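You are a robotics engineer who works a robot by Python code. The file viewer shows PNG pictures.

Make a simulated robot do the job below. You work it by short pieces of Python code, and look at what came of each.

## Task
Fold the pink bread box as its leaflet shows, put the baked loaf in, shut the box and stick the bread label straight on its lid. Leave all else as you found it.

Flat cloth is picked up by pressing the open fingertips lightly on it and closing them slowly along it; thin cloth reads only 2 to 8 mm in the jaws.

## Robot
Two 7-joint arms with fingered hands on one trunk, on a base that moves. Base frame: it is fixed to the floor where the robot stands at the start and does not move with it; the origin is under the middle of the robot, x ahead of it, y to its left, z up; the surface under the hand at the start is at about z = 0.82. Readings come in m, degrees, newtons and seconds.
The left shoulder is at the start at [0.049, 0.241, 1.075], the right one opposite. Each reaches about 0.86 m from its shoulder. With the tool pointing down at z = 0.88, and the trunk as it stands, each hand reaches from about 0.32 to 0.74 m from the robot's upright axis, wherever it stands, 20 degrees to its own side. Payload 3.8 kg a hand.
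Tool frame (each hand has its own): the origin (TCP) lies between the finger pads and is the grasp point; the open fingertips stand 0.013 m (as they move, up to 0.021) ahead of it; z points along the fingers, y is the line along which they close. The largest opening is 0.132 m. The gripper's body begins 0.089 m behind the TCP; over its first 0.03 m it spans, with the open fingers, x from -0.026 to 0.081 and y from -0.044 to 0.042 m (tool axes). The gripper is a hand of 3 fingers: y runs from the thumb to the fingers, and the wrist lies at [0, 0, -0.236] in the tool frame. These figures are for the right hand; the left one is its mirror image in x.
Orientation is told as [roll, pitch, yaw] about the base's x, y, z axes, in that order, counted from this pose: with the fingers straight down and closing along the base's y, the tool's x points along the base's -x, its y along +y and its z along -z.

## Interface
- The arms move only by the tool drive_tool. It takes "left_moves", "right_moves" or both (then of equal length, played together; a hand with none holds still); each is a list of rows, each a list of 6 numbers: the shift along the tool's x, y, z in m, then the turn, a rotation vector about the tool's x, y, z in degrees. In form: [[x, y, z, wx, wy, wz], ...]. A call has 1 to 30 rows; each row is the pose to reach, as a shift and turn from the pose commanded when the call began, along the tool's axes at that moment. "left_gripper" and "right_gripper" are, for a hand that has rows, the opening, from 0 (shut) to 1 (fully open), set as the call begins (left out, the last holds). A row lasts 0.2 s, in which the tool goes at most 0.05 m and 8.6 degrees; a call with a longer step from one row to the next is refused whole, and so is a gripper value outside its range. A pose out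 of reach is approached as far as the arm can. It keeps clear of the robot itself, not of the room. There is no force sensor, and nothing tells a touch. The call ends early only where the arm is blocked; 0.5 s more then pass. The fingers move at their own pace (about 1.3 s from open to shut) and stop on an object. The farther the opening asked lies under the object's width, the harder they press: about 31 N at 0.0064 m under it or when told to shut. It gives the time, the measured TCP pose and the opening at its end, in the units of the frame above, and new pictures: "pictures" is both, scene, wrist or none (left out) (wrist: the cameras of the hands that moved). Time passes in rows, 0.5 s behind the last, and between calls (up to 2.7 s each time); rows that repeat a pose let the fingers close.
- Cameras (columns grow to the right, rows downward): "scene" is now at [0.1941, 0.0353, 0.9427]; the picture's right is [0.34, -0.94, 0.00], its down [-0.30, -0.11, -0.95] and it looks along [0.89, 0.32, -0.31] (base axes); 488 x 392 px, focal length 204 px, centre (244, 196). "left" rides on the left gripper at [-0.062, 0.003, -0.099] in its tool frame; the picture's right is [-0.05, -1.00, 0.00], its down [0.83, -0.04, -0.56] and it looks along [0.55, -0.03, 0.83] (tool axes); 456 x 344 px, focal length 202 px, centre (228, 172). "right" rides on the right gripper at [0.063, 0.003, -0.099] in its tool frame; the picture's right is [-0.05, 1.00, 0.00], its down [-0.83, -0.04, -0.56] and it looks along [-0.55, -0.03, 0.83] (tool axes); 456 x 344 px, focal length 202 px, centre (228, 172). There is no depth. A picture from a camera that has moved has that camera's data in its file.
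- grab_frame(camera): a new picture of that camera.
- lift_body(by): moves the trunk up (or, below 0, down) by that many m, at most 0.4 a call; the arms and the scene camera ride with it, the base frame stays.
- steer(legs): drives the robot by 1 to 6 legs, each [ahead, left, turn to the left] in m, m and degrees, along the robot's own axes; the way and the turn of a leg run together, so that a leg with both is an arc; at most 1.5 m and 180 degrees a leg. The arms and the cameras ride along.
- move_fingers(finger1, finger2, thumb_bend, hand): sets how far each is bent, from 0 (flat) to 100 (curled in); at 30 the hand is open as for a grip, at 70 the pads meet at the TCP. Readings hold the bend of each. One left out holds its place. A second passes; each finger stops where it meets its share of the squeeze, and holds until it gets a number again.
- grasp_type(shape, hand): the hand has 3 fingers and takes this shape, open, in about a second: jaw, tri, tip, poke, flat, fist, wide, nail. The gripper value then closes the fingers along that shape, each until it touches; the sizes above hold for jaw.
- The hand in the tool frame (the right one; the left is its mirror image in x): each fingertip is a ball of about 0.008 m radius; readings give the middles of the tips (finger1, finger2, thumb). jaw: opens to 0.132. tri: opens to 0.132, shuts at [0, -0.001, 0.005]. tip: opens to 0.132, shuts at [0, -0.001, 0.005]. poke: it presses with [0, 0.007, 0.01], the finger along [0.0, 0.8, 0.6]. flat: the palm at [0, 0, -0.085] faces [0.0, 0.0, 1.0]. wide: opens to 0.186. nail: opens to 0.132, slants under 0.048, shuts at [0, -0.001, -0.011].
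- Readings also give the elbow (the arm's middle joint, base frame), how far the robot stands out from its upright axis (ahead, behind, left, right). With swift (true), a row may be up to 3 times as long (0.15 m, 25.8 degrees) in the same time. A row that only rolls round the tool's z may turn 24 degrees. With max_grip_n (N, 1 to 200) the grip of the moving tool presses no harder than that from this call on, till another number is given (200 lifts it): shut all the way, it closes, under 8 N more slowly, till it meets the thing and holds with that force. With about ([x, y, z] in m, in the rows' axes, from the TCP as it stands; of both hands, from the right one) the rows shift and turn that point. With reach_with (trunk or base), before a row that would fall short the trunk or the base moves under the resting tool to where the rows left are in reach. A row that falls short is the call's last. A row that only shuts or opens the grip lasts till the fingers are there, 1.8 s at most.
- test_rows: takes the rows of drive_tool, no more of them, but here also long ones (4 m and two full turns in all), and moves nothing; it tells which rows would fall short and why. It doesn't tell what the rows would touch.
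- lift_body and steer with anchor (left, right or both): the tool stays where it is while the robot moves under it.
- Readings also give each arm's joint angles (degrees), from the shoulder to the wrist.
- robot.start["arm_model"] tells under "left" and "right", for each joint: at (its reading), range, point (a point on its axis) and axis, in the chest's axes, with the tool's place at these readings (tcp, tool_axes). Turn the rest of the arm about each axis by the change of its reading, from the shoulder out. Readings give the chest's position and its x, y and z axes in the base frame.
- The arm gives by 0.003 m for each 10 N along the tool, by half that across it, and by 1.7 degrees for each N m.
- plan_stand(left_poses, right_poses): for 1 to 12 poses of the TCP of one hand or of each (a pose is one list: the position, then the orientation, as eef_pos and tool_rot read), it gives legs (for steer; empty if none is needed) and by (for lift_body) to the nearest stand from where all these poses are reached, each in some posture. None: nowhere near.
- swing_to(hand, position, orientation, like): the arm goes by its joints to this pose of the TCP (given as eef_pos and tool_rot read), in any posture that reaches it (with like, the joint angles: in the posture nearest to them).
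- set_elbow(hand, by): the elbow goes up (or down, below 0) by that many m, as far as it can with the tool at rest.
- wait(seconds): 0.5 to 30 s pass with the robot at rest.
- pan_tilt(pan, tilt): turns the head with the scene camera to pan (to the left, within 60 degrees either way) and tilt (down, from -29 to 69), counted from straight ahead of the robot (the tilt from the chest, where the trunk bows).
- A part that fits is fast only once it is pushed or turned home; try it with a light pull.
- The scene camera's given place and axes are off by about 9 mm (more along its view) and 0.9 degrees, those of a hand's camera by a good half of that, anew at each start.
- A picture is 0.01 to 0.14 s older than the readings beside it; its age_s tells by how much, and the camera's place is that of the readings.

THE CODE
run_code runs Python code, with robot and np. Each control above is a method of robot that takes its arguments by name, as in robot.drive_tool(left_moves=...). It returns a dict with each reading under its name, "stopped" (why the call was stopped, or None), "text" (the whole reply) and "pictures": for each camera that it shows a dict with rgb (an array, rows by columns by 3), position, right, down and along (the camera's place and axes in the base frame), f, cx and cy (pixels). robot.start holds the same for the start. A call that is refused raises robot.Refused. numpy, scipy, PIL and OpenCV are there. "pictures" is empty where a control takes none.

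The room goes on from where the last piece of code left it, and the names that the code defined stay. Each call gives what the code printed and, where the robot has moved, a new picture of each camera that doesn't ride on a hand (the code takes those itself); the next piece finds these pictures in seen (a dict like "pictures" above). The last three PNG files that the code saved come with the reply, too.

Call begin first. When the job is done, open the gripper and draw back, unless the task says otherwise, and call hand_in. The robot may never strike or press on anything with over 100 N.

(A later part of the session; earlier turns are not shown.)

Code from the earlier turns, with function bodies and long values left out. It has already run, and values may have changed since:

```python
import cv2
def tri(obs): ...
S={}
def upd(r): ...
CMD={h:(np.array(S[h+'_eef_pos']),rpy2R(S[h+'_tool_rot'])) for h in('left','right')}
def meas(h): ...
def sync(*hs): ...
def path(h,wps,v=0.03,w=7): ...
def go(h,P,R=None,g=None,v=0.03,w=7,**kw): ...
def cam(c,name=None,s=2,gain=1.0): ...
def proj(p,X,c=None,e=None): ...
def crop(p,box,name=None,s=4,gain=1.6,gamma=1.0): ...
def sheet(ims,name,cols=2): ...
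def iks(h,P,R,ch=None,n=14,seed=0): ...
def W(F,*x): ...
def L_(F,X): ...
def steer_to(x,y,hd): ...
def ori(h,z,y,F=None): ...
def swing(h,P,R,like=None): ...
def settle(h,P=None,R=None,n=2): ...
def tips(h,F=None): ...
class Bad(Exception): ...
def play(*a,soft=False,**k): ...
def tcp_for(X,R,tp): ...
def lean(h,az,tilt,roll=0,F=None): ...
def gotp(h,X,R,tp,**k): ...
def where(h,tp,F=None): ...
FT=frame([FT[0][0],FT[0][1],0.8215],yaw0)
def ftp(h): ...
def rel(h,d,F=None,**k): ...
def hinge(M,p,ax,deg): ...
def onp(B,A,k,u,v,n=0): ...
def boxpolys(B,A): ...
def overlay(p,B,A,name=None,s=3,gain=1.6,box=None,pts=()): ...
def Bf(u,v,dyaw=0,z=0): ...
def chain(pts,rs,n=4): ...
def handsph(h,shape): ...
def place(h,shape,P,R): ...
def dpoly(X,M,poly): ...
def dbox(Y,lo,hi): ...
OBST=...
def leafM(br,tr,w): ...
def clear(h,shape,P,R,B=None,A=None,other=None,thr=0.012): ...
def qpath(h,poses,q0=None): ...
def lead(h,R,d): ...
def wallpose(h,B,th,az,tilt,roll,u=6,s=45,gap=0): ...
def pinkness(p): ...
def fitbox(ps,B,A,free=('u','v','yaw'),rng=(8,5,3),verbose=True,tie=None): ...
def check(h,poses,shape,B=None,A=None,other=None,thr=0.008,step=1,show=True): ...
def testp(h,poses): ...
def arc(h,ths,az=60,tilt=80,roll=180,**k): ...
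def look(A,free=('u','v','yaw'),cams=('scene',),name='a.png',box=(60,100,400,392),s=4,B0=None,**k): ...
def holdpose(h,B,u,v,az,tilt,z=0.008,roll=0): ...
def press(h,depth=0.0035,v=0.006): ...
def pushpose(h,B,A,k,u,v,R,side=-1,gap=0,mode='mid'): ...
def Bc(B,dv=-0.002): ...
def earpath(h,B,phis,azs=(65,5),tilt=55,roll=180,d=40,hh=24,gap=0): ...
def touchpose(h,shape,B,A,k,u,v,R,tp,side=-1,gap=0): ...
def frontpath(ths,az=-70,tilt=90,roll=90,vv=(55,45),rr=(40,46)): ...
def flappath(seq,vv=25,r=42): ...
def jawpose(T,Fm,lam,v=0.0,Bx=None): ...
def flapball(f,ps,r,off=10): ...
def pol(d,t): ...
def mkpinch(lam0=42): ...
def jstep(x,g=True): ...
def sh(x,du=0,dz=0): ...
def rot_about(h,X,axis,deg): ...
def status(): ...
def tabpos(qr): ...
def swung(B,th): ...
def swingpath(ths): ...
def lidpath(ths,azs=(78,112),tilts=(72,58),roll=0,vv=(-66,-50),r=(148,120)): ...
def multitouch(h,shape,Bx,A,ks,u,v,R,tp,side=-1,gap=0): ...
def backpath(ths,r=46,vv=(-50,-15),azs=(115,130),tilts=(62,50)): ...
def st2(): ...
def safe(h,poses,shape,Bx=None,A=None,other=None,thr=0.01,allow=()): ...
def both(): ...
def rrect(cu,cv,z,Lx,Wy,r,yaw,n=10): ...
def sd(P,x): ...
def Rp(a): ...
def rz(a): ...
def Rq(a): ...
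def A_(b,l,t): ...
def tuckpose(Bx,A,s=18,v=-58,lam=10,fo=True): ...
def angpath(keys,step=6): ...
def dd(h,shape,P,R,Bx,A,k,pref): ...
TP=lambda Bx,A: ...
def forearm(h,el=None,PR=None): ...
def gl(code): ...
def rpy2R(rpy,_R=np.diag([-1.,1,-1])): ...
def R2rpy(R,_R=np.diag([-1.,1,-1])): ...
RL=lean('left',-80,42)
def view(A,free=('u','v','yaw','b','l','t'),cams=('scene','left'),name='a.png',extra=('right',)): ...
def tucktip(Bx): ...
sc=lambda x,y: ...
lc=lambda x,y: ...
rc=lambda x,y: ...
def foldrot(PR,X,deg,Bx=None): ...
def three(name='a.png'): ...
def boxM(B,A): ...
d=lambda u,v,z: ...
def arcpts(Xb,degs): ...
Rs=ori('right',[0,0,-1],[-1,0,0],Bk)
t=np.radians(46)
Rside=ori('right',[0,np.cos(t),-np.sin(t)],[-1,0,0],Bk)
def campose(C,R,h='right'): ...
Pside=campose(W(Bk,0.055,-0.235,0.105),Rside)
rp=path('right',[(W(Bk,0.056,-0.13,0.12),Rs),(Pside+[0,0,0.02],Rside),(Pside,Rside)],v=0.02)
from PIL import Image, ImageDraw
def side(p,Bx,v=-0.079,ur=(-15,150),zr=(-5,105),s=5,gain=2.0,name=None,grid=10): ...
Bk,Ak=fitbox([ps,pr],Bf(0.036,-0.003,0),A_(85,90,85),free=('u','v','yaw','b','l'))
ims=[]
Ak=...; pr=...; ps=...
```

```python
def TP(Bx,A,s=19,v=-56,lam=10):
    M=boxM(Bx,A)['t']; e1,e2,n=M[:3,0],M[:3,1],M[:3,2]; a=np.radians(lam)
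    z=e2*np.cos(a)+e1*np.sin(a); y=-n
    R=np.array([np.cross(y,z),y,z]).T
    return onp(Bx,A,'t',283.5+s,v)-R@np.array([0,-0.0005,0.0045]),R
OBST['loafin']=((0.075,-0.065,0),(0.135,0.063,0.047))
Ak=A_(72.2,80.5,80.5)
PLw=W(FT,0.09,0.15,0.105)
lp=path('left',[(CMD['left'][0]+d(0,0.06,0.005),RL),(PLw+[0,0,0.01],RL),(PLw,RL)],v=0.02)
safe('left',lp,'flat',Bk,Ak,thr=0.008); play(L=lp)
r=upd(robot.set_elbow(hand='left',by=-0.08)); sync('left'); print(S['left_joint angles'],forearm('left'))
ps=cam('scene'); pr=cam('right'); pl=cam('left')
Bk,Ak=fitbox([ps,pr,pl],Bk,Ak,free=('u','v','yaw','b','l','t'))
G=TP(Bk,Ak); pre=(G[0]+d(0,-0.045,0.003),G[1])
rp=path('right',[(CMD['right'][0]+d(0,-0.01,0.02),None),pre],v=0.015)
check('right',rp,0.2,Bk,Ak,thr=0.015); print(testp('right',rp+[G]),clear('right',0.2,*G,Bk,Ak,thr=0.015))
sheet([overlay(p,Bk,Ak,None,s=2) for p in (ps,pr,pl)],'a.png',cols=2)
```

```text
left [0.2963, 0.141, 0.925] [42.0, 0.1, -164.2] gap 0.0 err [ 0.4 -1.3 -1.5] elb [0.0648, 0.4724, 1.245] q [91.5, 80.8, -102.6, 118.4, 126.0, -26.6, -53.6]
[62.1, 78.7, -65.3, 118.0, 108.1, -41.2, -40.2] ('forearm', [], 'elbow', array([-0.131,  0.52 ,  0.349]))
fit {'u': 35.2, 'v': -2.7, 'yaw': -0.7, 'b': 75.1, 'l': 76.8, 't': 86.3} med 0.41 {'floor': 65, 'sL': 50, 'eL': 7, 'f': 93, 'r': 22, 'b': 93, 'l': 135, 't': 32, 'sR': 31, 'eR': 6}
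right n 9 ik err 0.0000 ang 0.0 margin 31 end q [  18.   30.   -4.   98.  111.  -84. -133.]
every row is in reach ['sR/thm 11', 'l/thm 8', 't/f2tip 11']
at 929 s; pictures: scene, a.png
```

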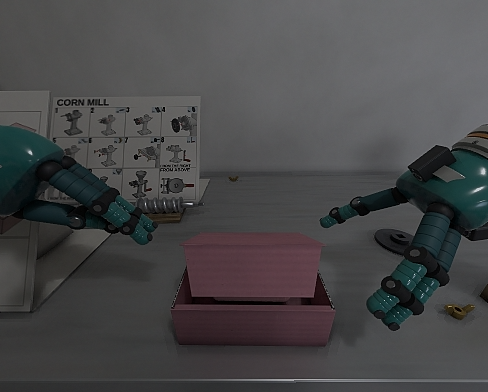

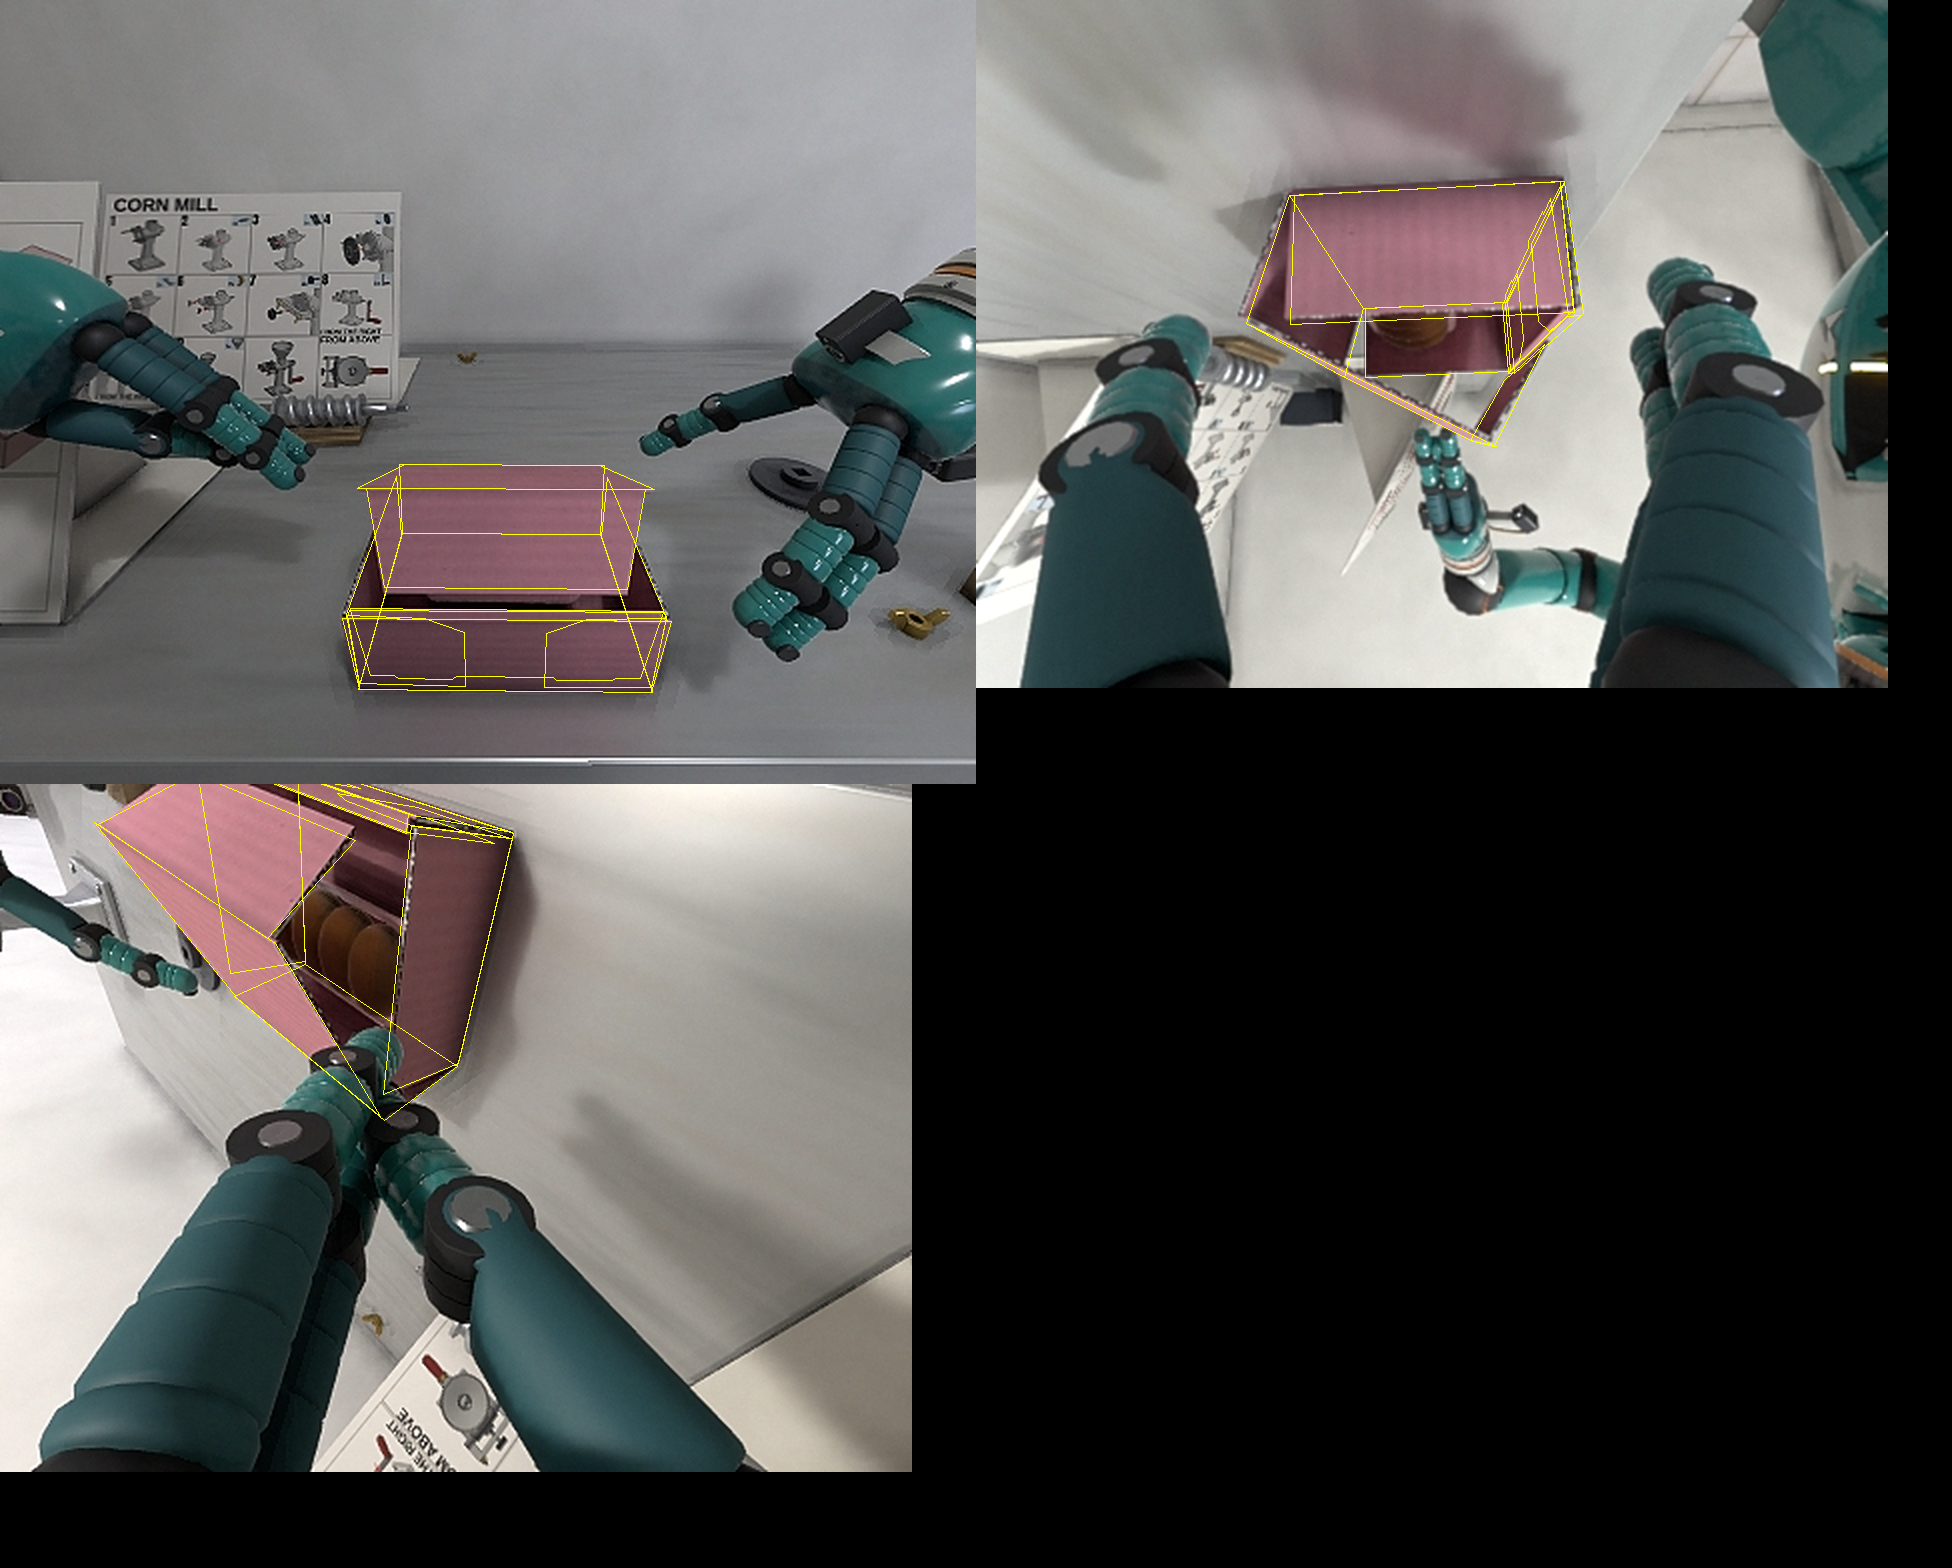

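```python
Ak=A_(73,79,81.5)
G=TP(Bk,Ak); pre=(G[0]+d(0,-0.045,0.003),G[1])
print(L_(Bk,onp(Bk,Ak,'t',283.5,0))*1000,L_(Bk,onp(Bk,Ak,'t',333,0))*1000)
rp=path('right',[(CMD['right'][0]+d(0,-0.01,0.02),None),pre],v=0.015)
play(Rr=rp,rg=0.2,max_grip_n=15); settle('right'); print(forearm('right'))
pr0=cam('right')
go('right',*G,v=0.008); settle('right')
ps=cam('scene'); pr=cam('right'); pl=cam('left')
sheet([overlay(p,Bk,Ak,None,s=2) for p in (ps,pr0,pl,pr)],'a.png',cols=2)
```

```text
[ 33.6842   0.     108.2986] [ 4.2405  0.     68.5077]
right [0.2868, -0.1172, 0.9212] [76.5, -52.4, 21.6] gap 0.0275 err [-0.8  0.9  2.7] elb [0.0834, -0.5151, 0.9938] q [26.9, 54.0, -31.5, 98.5, 138.0, -62.0, -143.7]
('forearm', [('block', 35)], 'elbow', array([-0.185, -0.482,  0.17 ]))
right [0.2849, -0.0736, 0.9162] [76.9, -52.5, 21.1] gap 0.0259 err [ 1.2 -0.3  0.7] elb [0.0958, -0.4909, 0.9805] q [29.7, 49.9, -35.1, 99.5, 134.6, -56.8, -141.2]
at 937 s; pictures: scene, a.png
```

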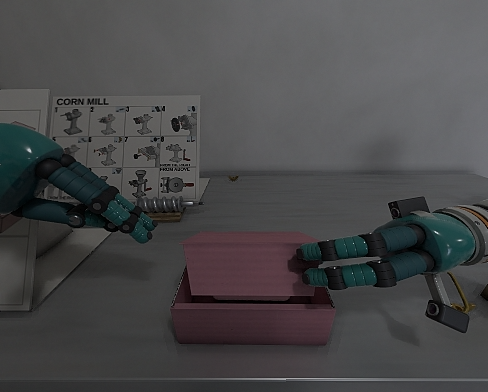

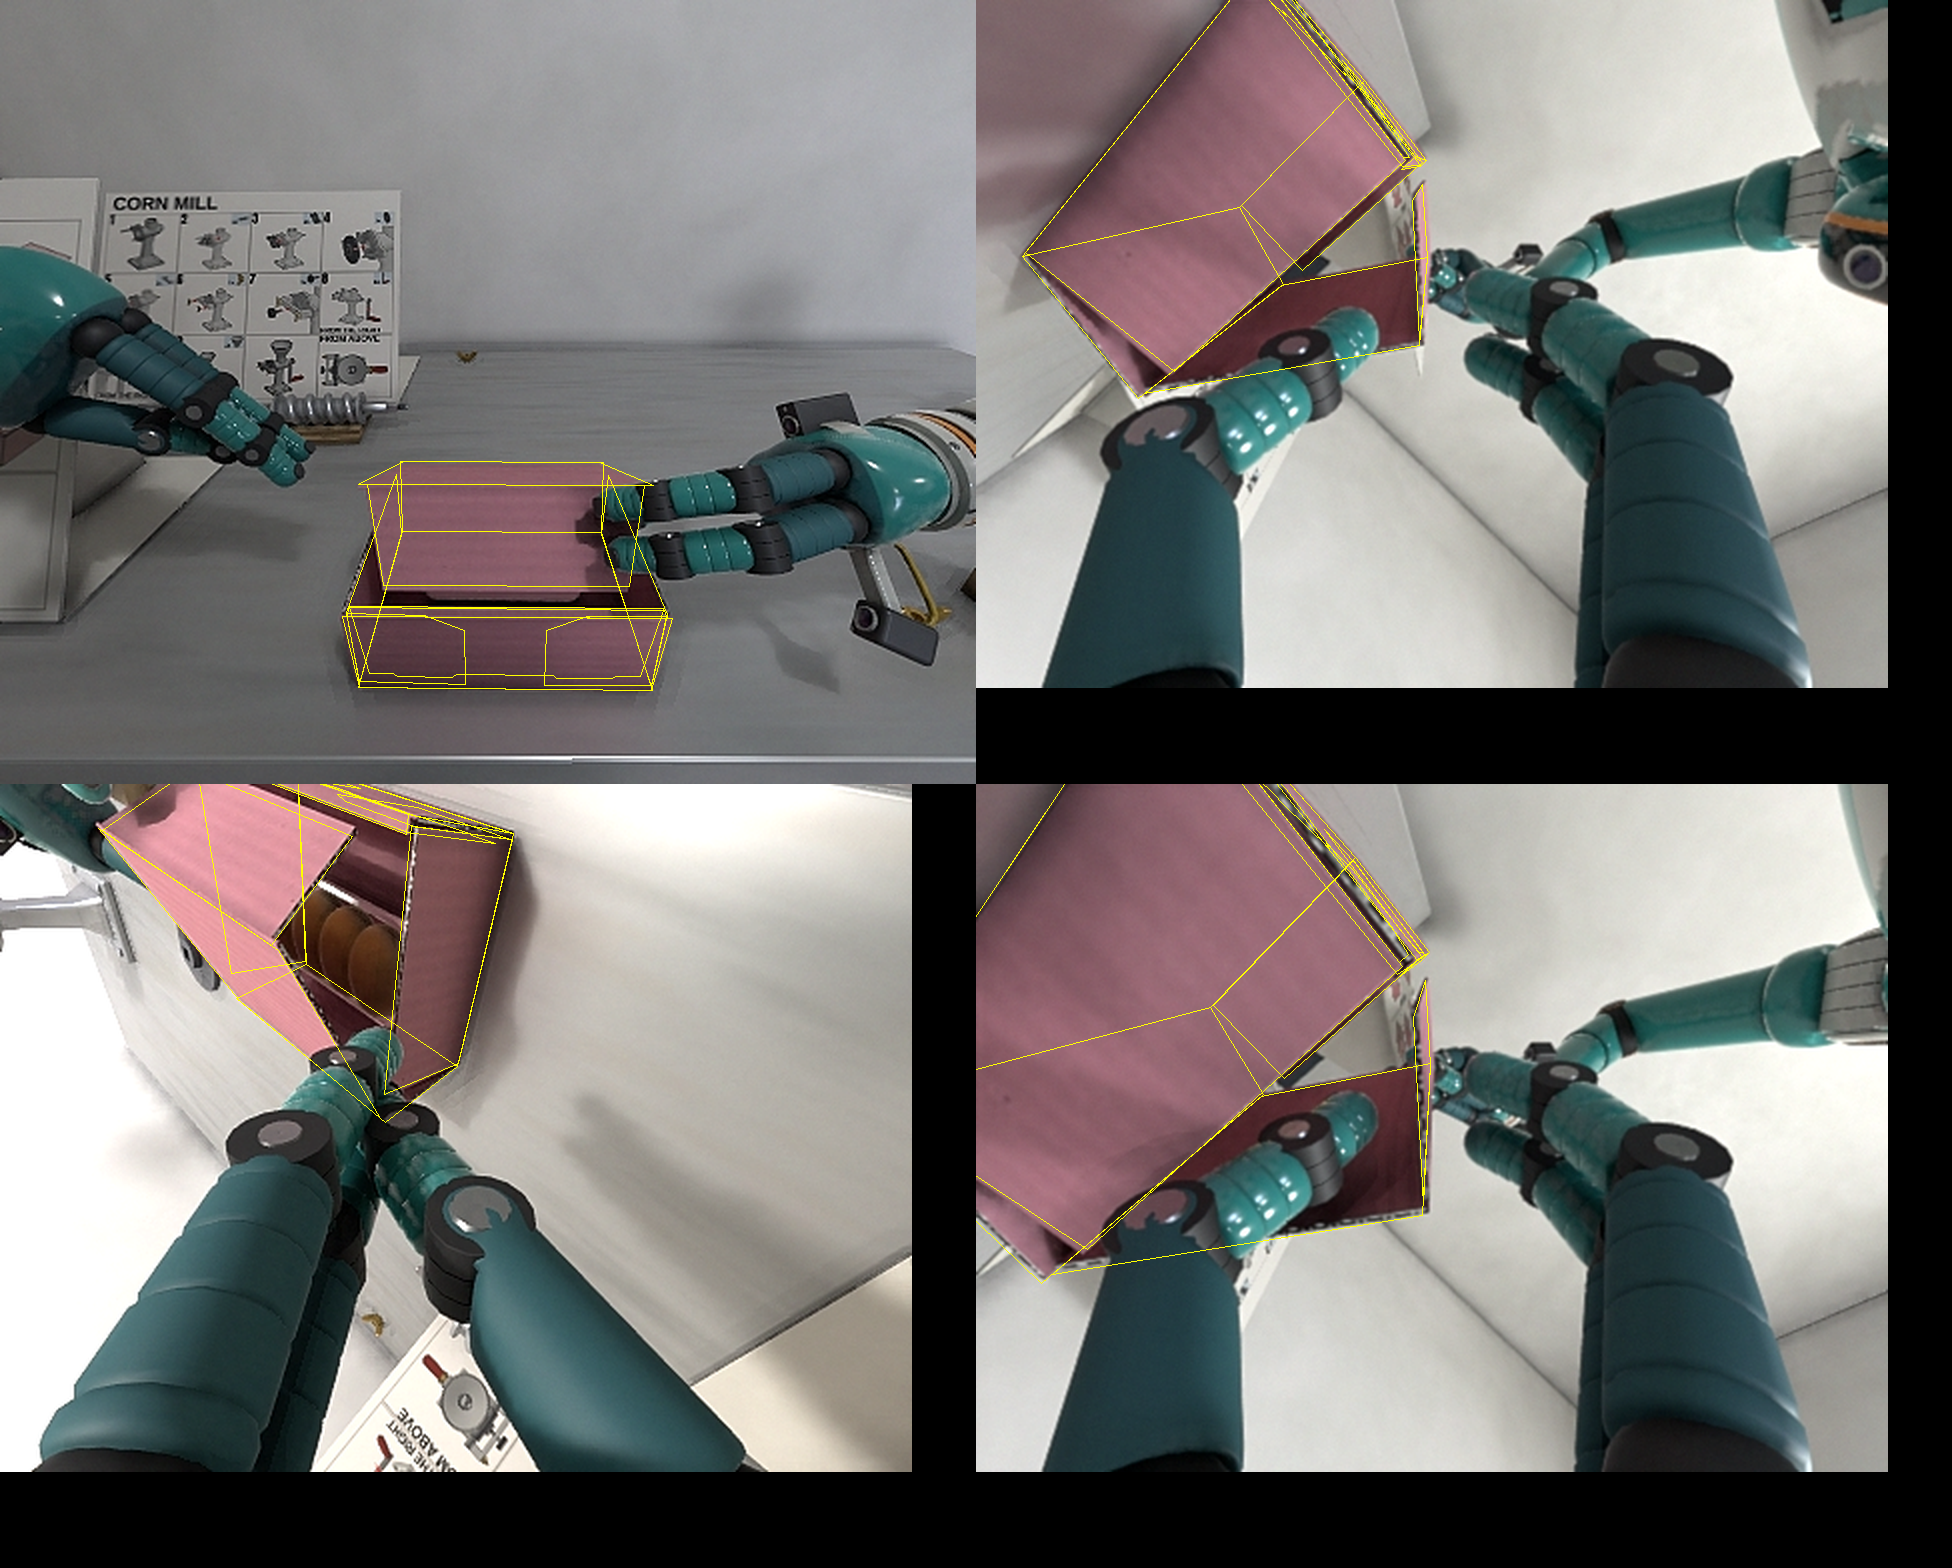

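```python
play(Rr=[G]*5,rg=0.0,max_grip_n=15,quiet=True)
def run(keys,step=5,Bx=None,**k):
    AP=angpath(keys,step); T=[TP(Bx or Bk,A) for A in AP]; 
    if 'every' not in testp('right',T): raise Bad('reach')
    play(Rr=T,**k); return AP[-1]
A1=run([(73,79,81.5),(73,76,72),(73,76,42)])
upd(robot.wait(seconds=1.5))
p1=cam('right'); ps1=cam('scene')
A2=run([(73,76,42),(73,77,68),(73,79,73)])
play(Rr=[CMD['right']]*4,rg=0.2,quiet=True); upd(robot.wait(seconds=1))
ps=cam('scene'); pr=cam('right'); pl=cam('left')
_,An=fitbox([ps,pl],Bk,A2,free=('u','l','t'))
sheet([overlay(p1,Bk,A1,None,s=2)]+[overlay(p,Bk,A2,None,s=2) for p in (ps,pl,pr)],'a.png',cols=2)
```

```text
right [0.2804, -0.0726, 0.9307] [88.0, -10.6, 15.0] gap 0.0004 err [ 0.6  1.  -1.1] elb [0.1084, -0.4853, 0.9819] q [32.4, 49.2, -38.5, 95.1, 143.7, -61.4, -105.7]
right [0.2818, -0.0719, 0.915] [80.6, -43.9, 18.7] gap 0.0004 err [ 0.1  1.6 -2.3] elb [0.0934, -0.484, 0.9696] q [28.7, 47.0, -32.7, 97.9, 132.7, -60.5, -131.8]
fit {'u': 34.6, 'l': 76.3, 't': 56.8} med 0.19 {'floor': 46, 'sL': 24, 'eL': 8, 'f': 63, 'r': 2, 'b': 60, 'l': 99, 't': 8, 'sR': 12, 'eR': 5}
at 948 s; pictures: scene, a.png
```

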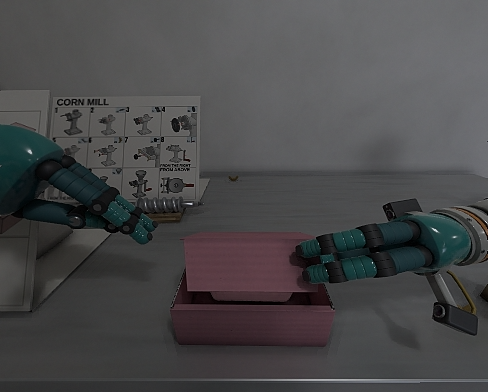

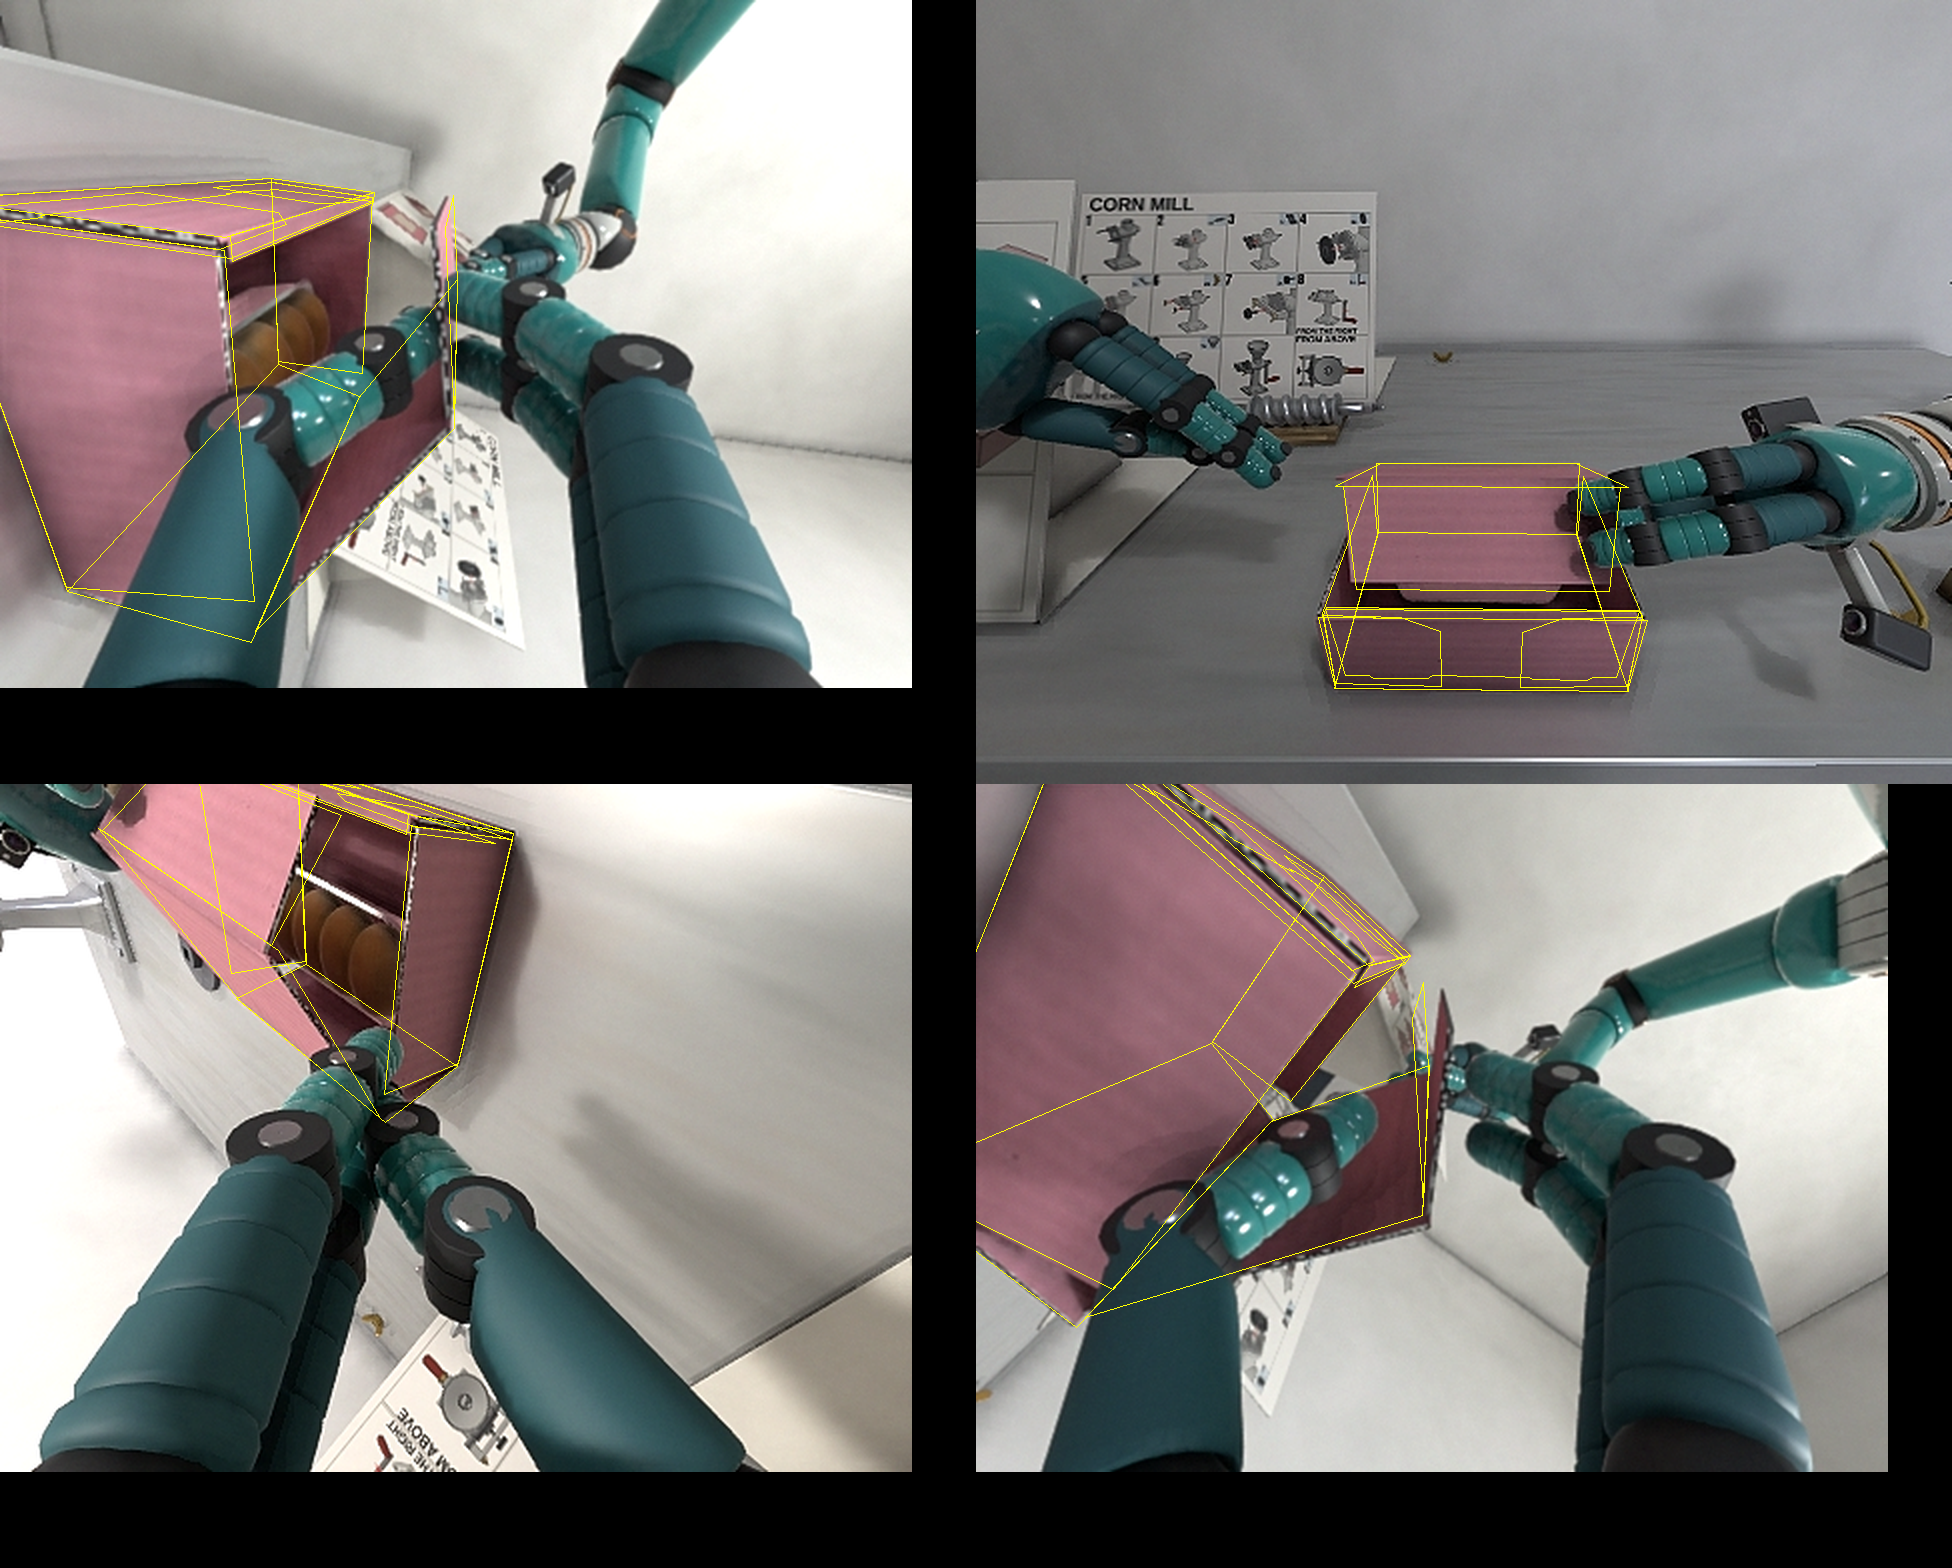

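```python
crop(ps,(165,220,245,320),'a.png',s=10,gain=2.2)
crop(pl,(110,0,230,100),'b.png',s=9,gain=1.2)
side(pr,Bk,v=-0.07,ur=(-30,145),zr=(25,135),name='c.png',gain=1.3)
print([(L_(Bk,x)*1000).round(1) for x in tips('right')])
```

```text
[array([ -2.9, -56.5, 100.1]), array([ 13. , -51.9, 115.7]), array([ 35.7, -55. ,  76.5])]
at 948 s; pictures: a.png, b.png, c.png
```

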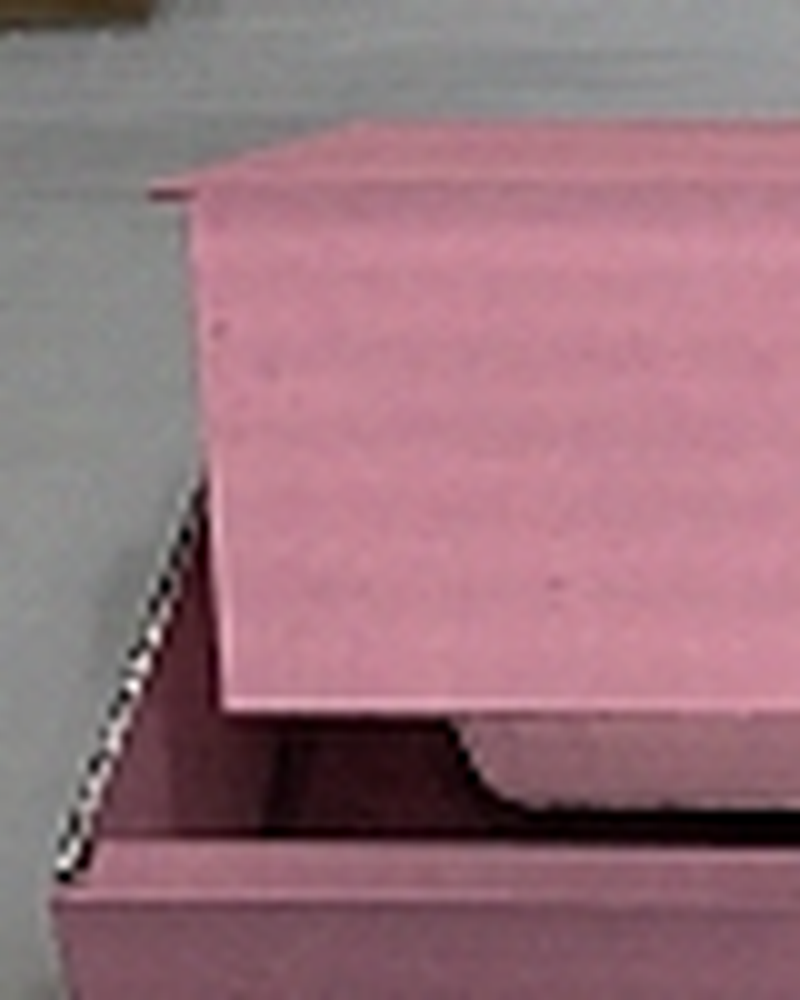

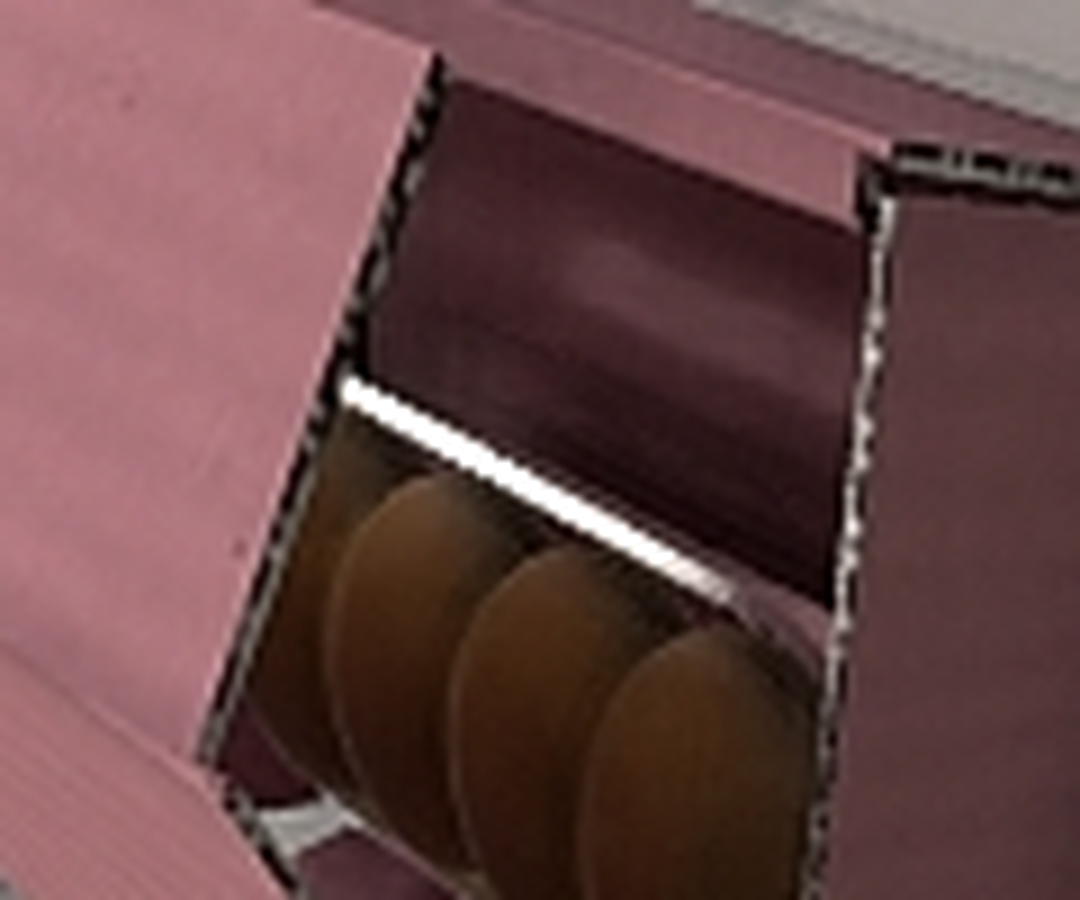

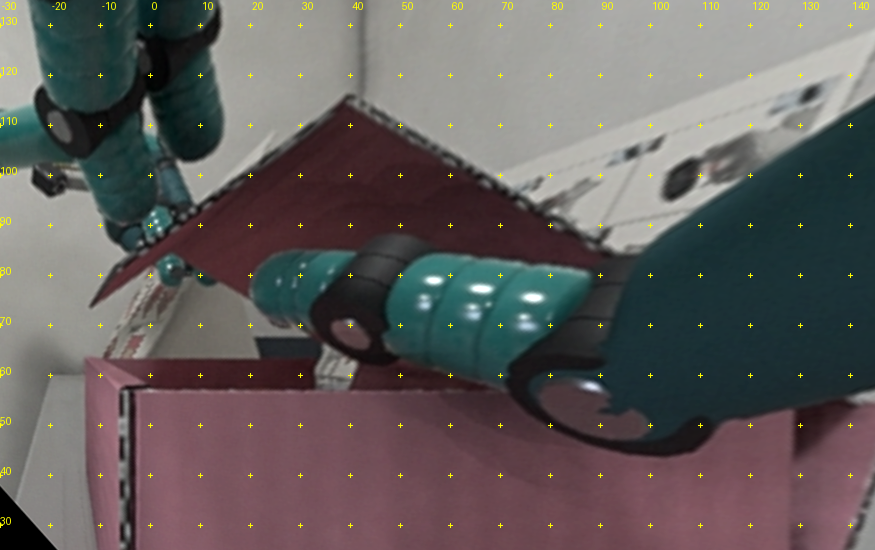

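```python
sc=lambda x,y:(ps,165+x/10,220+y/10); lc=lambda x,y:(pl,110+x/9,y/9)
T1=L_(Bk,tri([sc(222,707),lc(435,55)])[0])*1000; H1=L_(Bk,tri([sc(187,195),lc(195,765)])[0])*1000; Wl=L_(Bk,tri([sc(100,840),lc(857,228)])[0])*1000
print(T1,H1,Wl)
dirt=np.degrees(np.arctan2(T1[2]-H1[2],T1[0]-H1[0]))%360
from scipy.optimize import fsolve
f2=lambda x:[114+59*np.cos(np.radians(x[0]))+110.5*np.cos(np.radians(x[0]+x[1]))-(H1[0]+0.3),59*np.sin(np.radians(x[0]))+110.5*np.sin(np.radians(x[0]+x[1]))-(H1[2]-0.8)]
bb,ll=fsolve(f2,[72,80]); print('b,l,t',bb,ll,dirt-bb-ll)
# static model: lid at angle phi, tuck tip on wall; find x and needed friction
def stat(b0,l0,t0,phi=0,R=0,k=0.0016):
    def geo(b):
        l=180-phi-b; A=np.array([114,0.]); H=A+59*np.array([np.cos(np.radians(b)),np.sin(np.radians(b))]); T=H+110.5*np.array([np.cos(np.radians(b+l)),np.sin(np.radians(b+l))])
        th=np.degrees(np.arcsin((T[0]-0.75)/49.5)); t=270-th-b-l; E=T+49.5*np.array([np.cos(np.radians(270-th)),np.sin(np.radians(270-th))]); return l,t,A,H,T,E
    def eq(x):
        b,N,F=x; l,t,A,H,T,E=geo(b); cr=lambda r,f:(r[0]*f[1]-r[1]*f[0])/1000
        Rm=E+(T-E)*(30-E[1])/(T[1]-E[1])
        ld=[(E,(N,-F)),((T+E)/2,(0,-0.026)),(Rm,(-R,0))]; ld2=ld+[((H+T)/2,(0,-0.067))]; ld3=ld2+[((A+H)/2,(0,-0.037))]
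        return [sum(cr(p-T,f) for p,f in ld)-k*0.92*(t-t0),sum(cr(p-H,f) for p,f in ld2)-k*0.96*(l-l0),sum(cr(p-A,f) for p,f in ld3)-k*(b-b0)]
    b,N,F=fsolve(eq,[83,0.3,0.1]); l,t=geo(b)[:2]; return 'b %.1f l %.1f t %.1f N %.2f F %.2f need mu %.2f'%(b,l,t,N,F,F/(N+R))
for t0 in (60,64,68,72):
    for phi in (0,-4):
        print(t0,phi,stat(69.5,75,t0,phi),'| loaf',stat(69.5,75,t0,phi,R=0.2))
```

```text
[-5.2835 62.0325 83.146 ] [ 35.9179  73.3199 111.3359] [-0.3128 78.9556 58.1128]
b,l,t 71.86707919818392 78.60123403228529 63.911485704668635
60 0 b 79.0 l 101.0 t 73.6 N 0.38 F 0.12 need mu 0.32 | loaf b 79.9 l 100.1 t 74.7 N 0.54 F 0.09 need mu 0.13
60 -4 b 81.7 l 102.3 t 72.5 N 0.35 F 0.13 need mu 0.37 | loaf b 83.0 l 101.0 t 74.0 N 0.49 F 0.10 need mu 0.14
64 0 b 80.4 l 99.6 t 75.3 N 0.31 F 0.13 need mu 0.43 | loaf b 81.3 l 98.7 t 76.4 N 0.47 F 0.11 need mu 0.16
64 -4 b 83.1 l 100.9 t 74.2 N 0.28 F 0.15 need mu 0.53 | loaf b 84.4 l 99.6 t 75.7 N 0.42 F 0.11 need mu 0.18
68 0 b 81.8 l 98.2 t 77.0 N 0.24 F 0.14 need mu 0.61 | loaf b 82.7 l 97.3 t 78.0 N 0.40 F 0.12 need mu 0.20
68 -4 b 84.5 l 99.5 t 75.9 N 0.21 F 0.16 need mu 0.79 | loaf b 85.7 l 98.3 t 77.4 N 0.35 F 0.13 need mu 0.24
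72 0 b 83.2 l 96.8 t 78.6 N 0.17 F 0.16 need mu 0.93 | loaf b 84.1 l 95.9 t 79.7 N 0.33 F 0.13 need mu 0.24
72 -4 b 85.9 l 98.1 t 77.5 N 0.14 F 0.18 need mu 1.30 | loaf b 87.1 l 96.9 t 79.1 N 0.28 F 0.15 need mu 0.30
at 948 s; pictures: none, as the robot has not moved
```

```python
def meas_tuck(ps,pl,a,b_,c,e):
    T1=L_(Bk,tri([(ps,*a),(pl,*b_)])[0])*1000; H1=L_(Bk,tri([(ps,*c),(pl,*e)])[0])*1000
    dirt=np.degrees(np.arctan2(T1[2]-H1[2],T1[0]-H1[0]))%360
    f2=lambda x:[114+59*np.cos(np.radians(x[0]))+110.5*np.cos(np.radians(x[0]+x[1]))-(H1[0]+0.3),59*np.sin(np.radians(x[0]))+110.5*np.sin(np.radians(x[0]+x[1]))-(H1[2]-0.8)]
    bb,ll=fsolve(f2,[72,80]); print('tip',T1.round(1),'hinge',H1.round(1),'b,l,t',round(bb,1),round(ll,1),round(dirt-bb-ll,1)); return A_(bb,ll,dirt-bb-ll)
Ak=A_(72,78.5,64); G=TP(Bk,Ak)
go('right',*G,v=0.005,w=4,quiet=True); settle('right')
play(Rr=[G]*5,rg=0.0,max_grip_n=15,quiet=True)
A1=run([(72,78.5,64),(73,75,95)])
upd(robot.wait(seconds=10))
ps1=cam('scene'); pl1=cam('left')
A2=run([(73,75,95),(72,78.5,75)])
play(Rr=[CMD['right']]*4,rg=0.2,quiet=True); upd(robot.wait(seconds=1))
ps=cam('scene'); pr=cam('right'); pl=cam('left')
sheet([crop(p,(165,220,245,320),None,s=10,gain=2.2) for p in (ps1,ps)],'a.png')
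sheet([crop(p,(110,0,230,100),None,s=8,gain=1.2) for p in (pl1,pl)],'b.png')
overlay(pr,Bk,A2,'c.png',s=2)
```

```text
right [0.2902, -0.0745, 0.9197] [71.6, -60.9, 25.6] gap 0.0 err [ 0.2 -1.7 -0.8] elb [0.0872, -0.4816, 0.9581] q [27.0, 46.0, -28.5, 100.3, 127.0, -59.6, -144.1]
right [0.283, -0.0744, 0.9183] [80.0, -44.3, 18.7] gap 0.0 err [-1.2 -1.1 -1.1] elb [0.0933, -0.487, 0.9723] q [28.3, 47.5, -32.1, 98.8, 132.3, -60.1, -131.3]
at 969 s; pictures: scene, a.png, b.png, c.png
```

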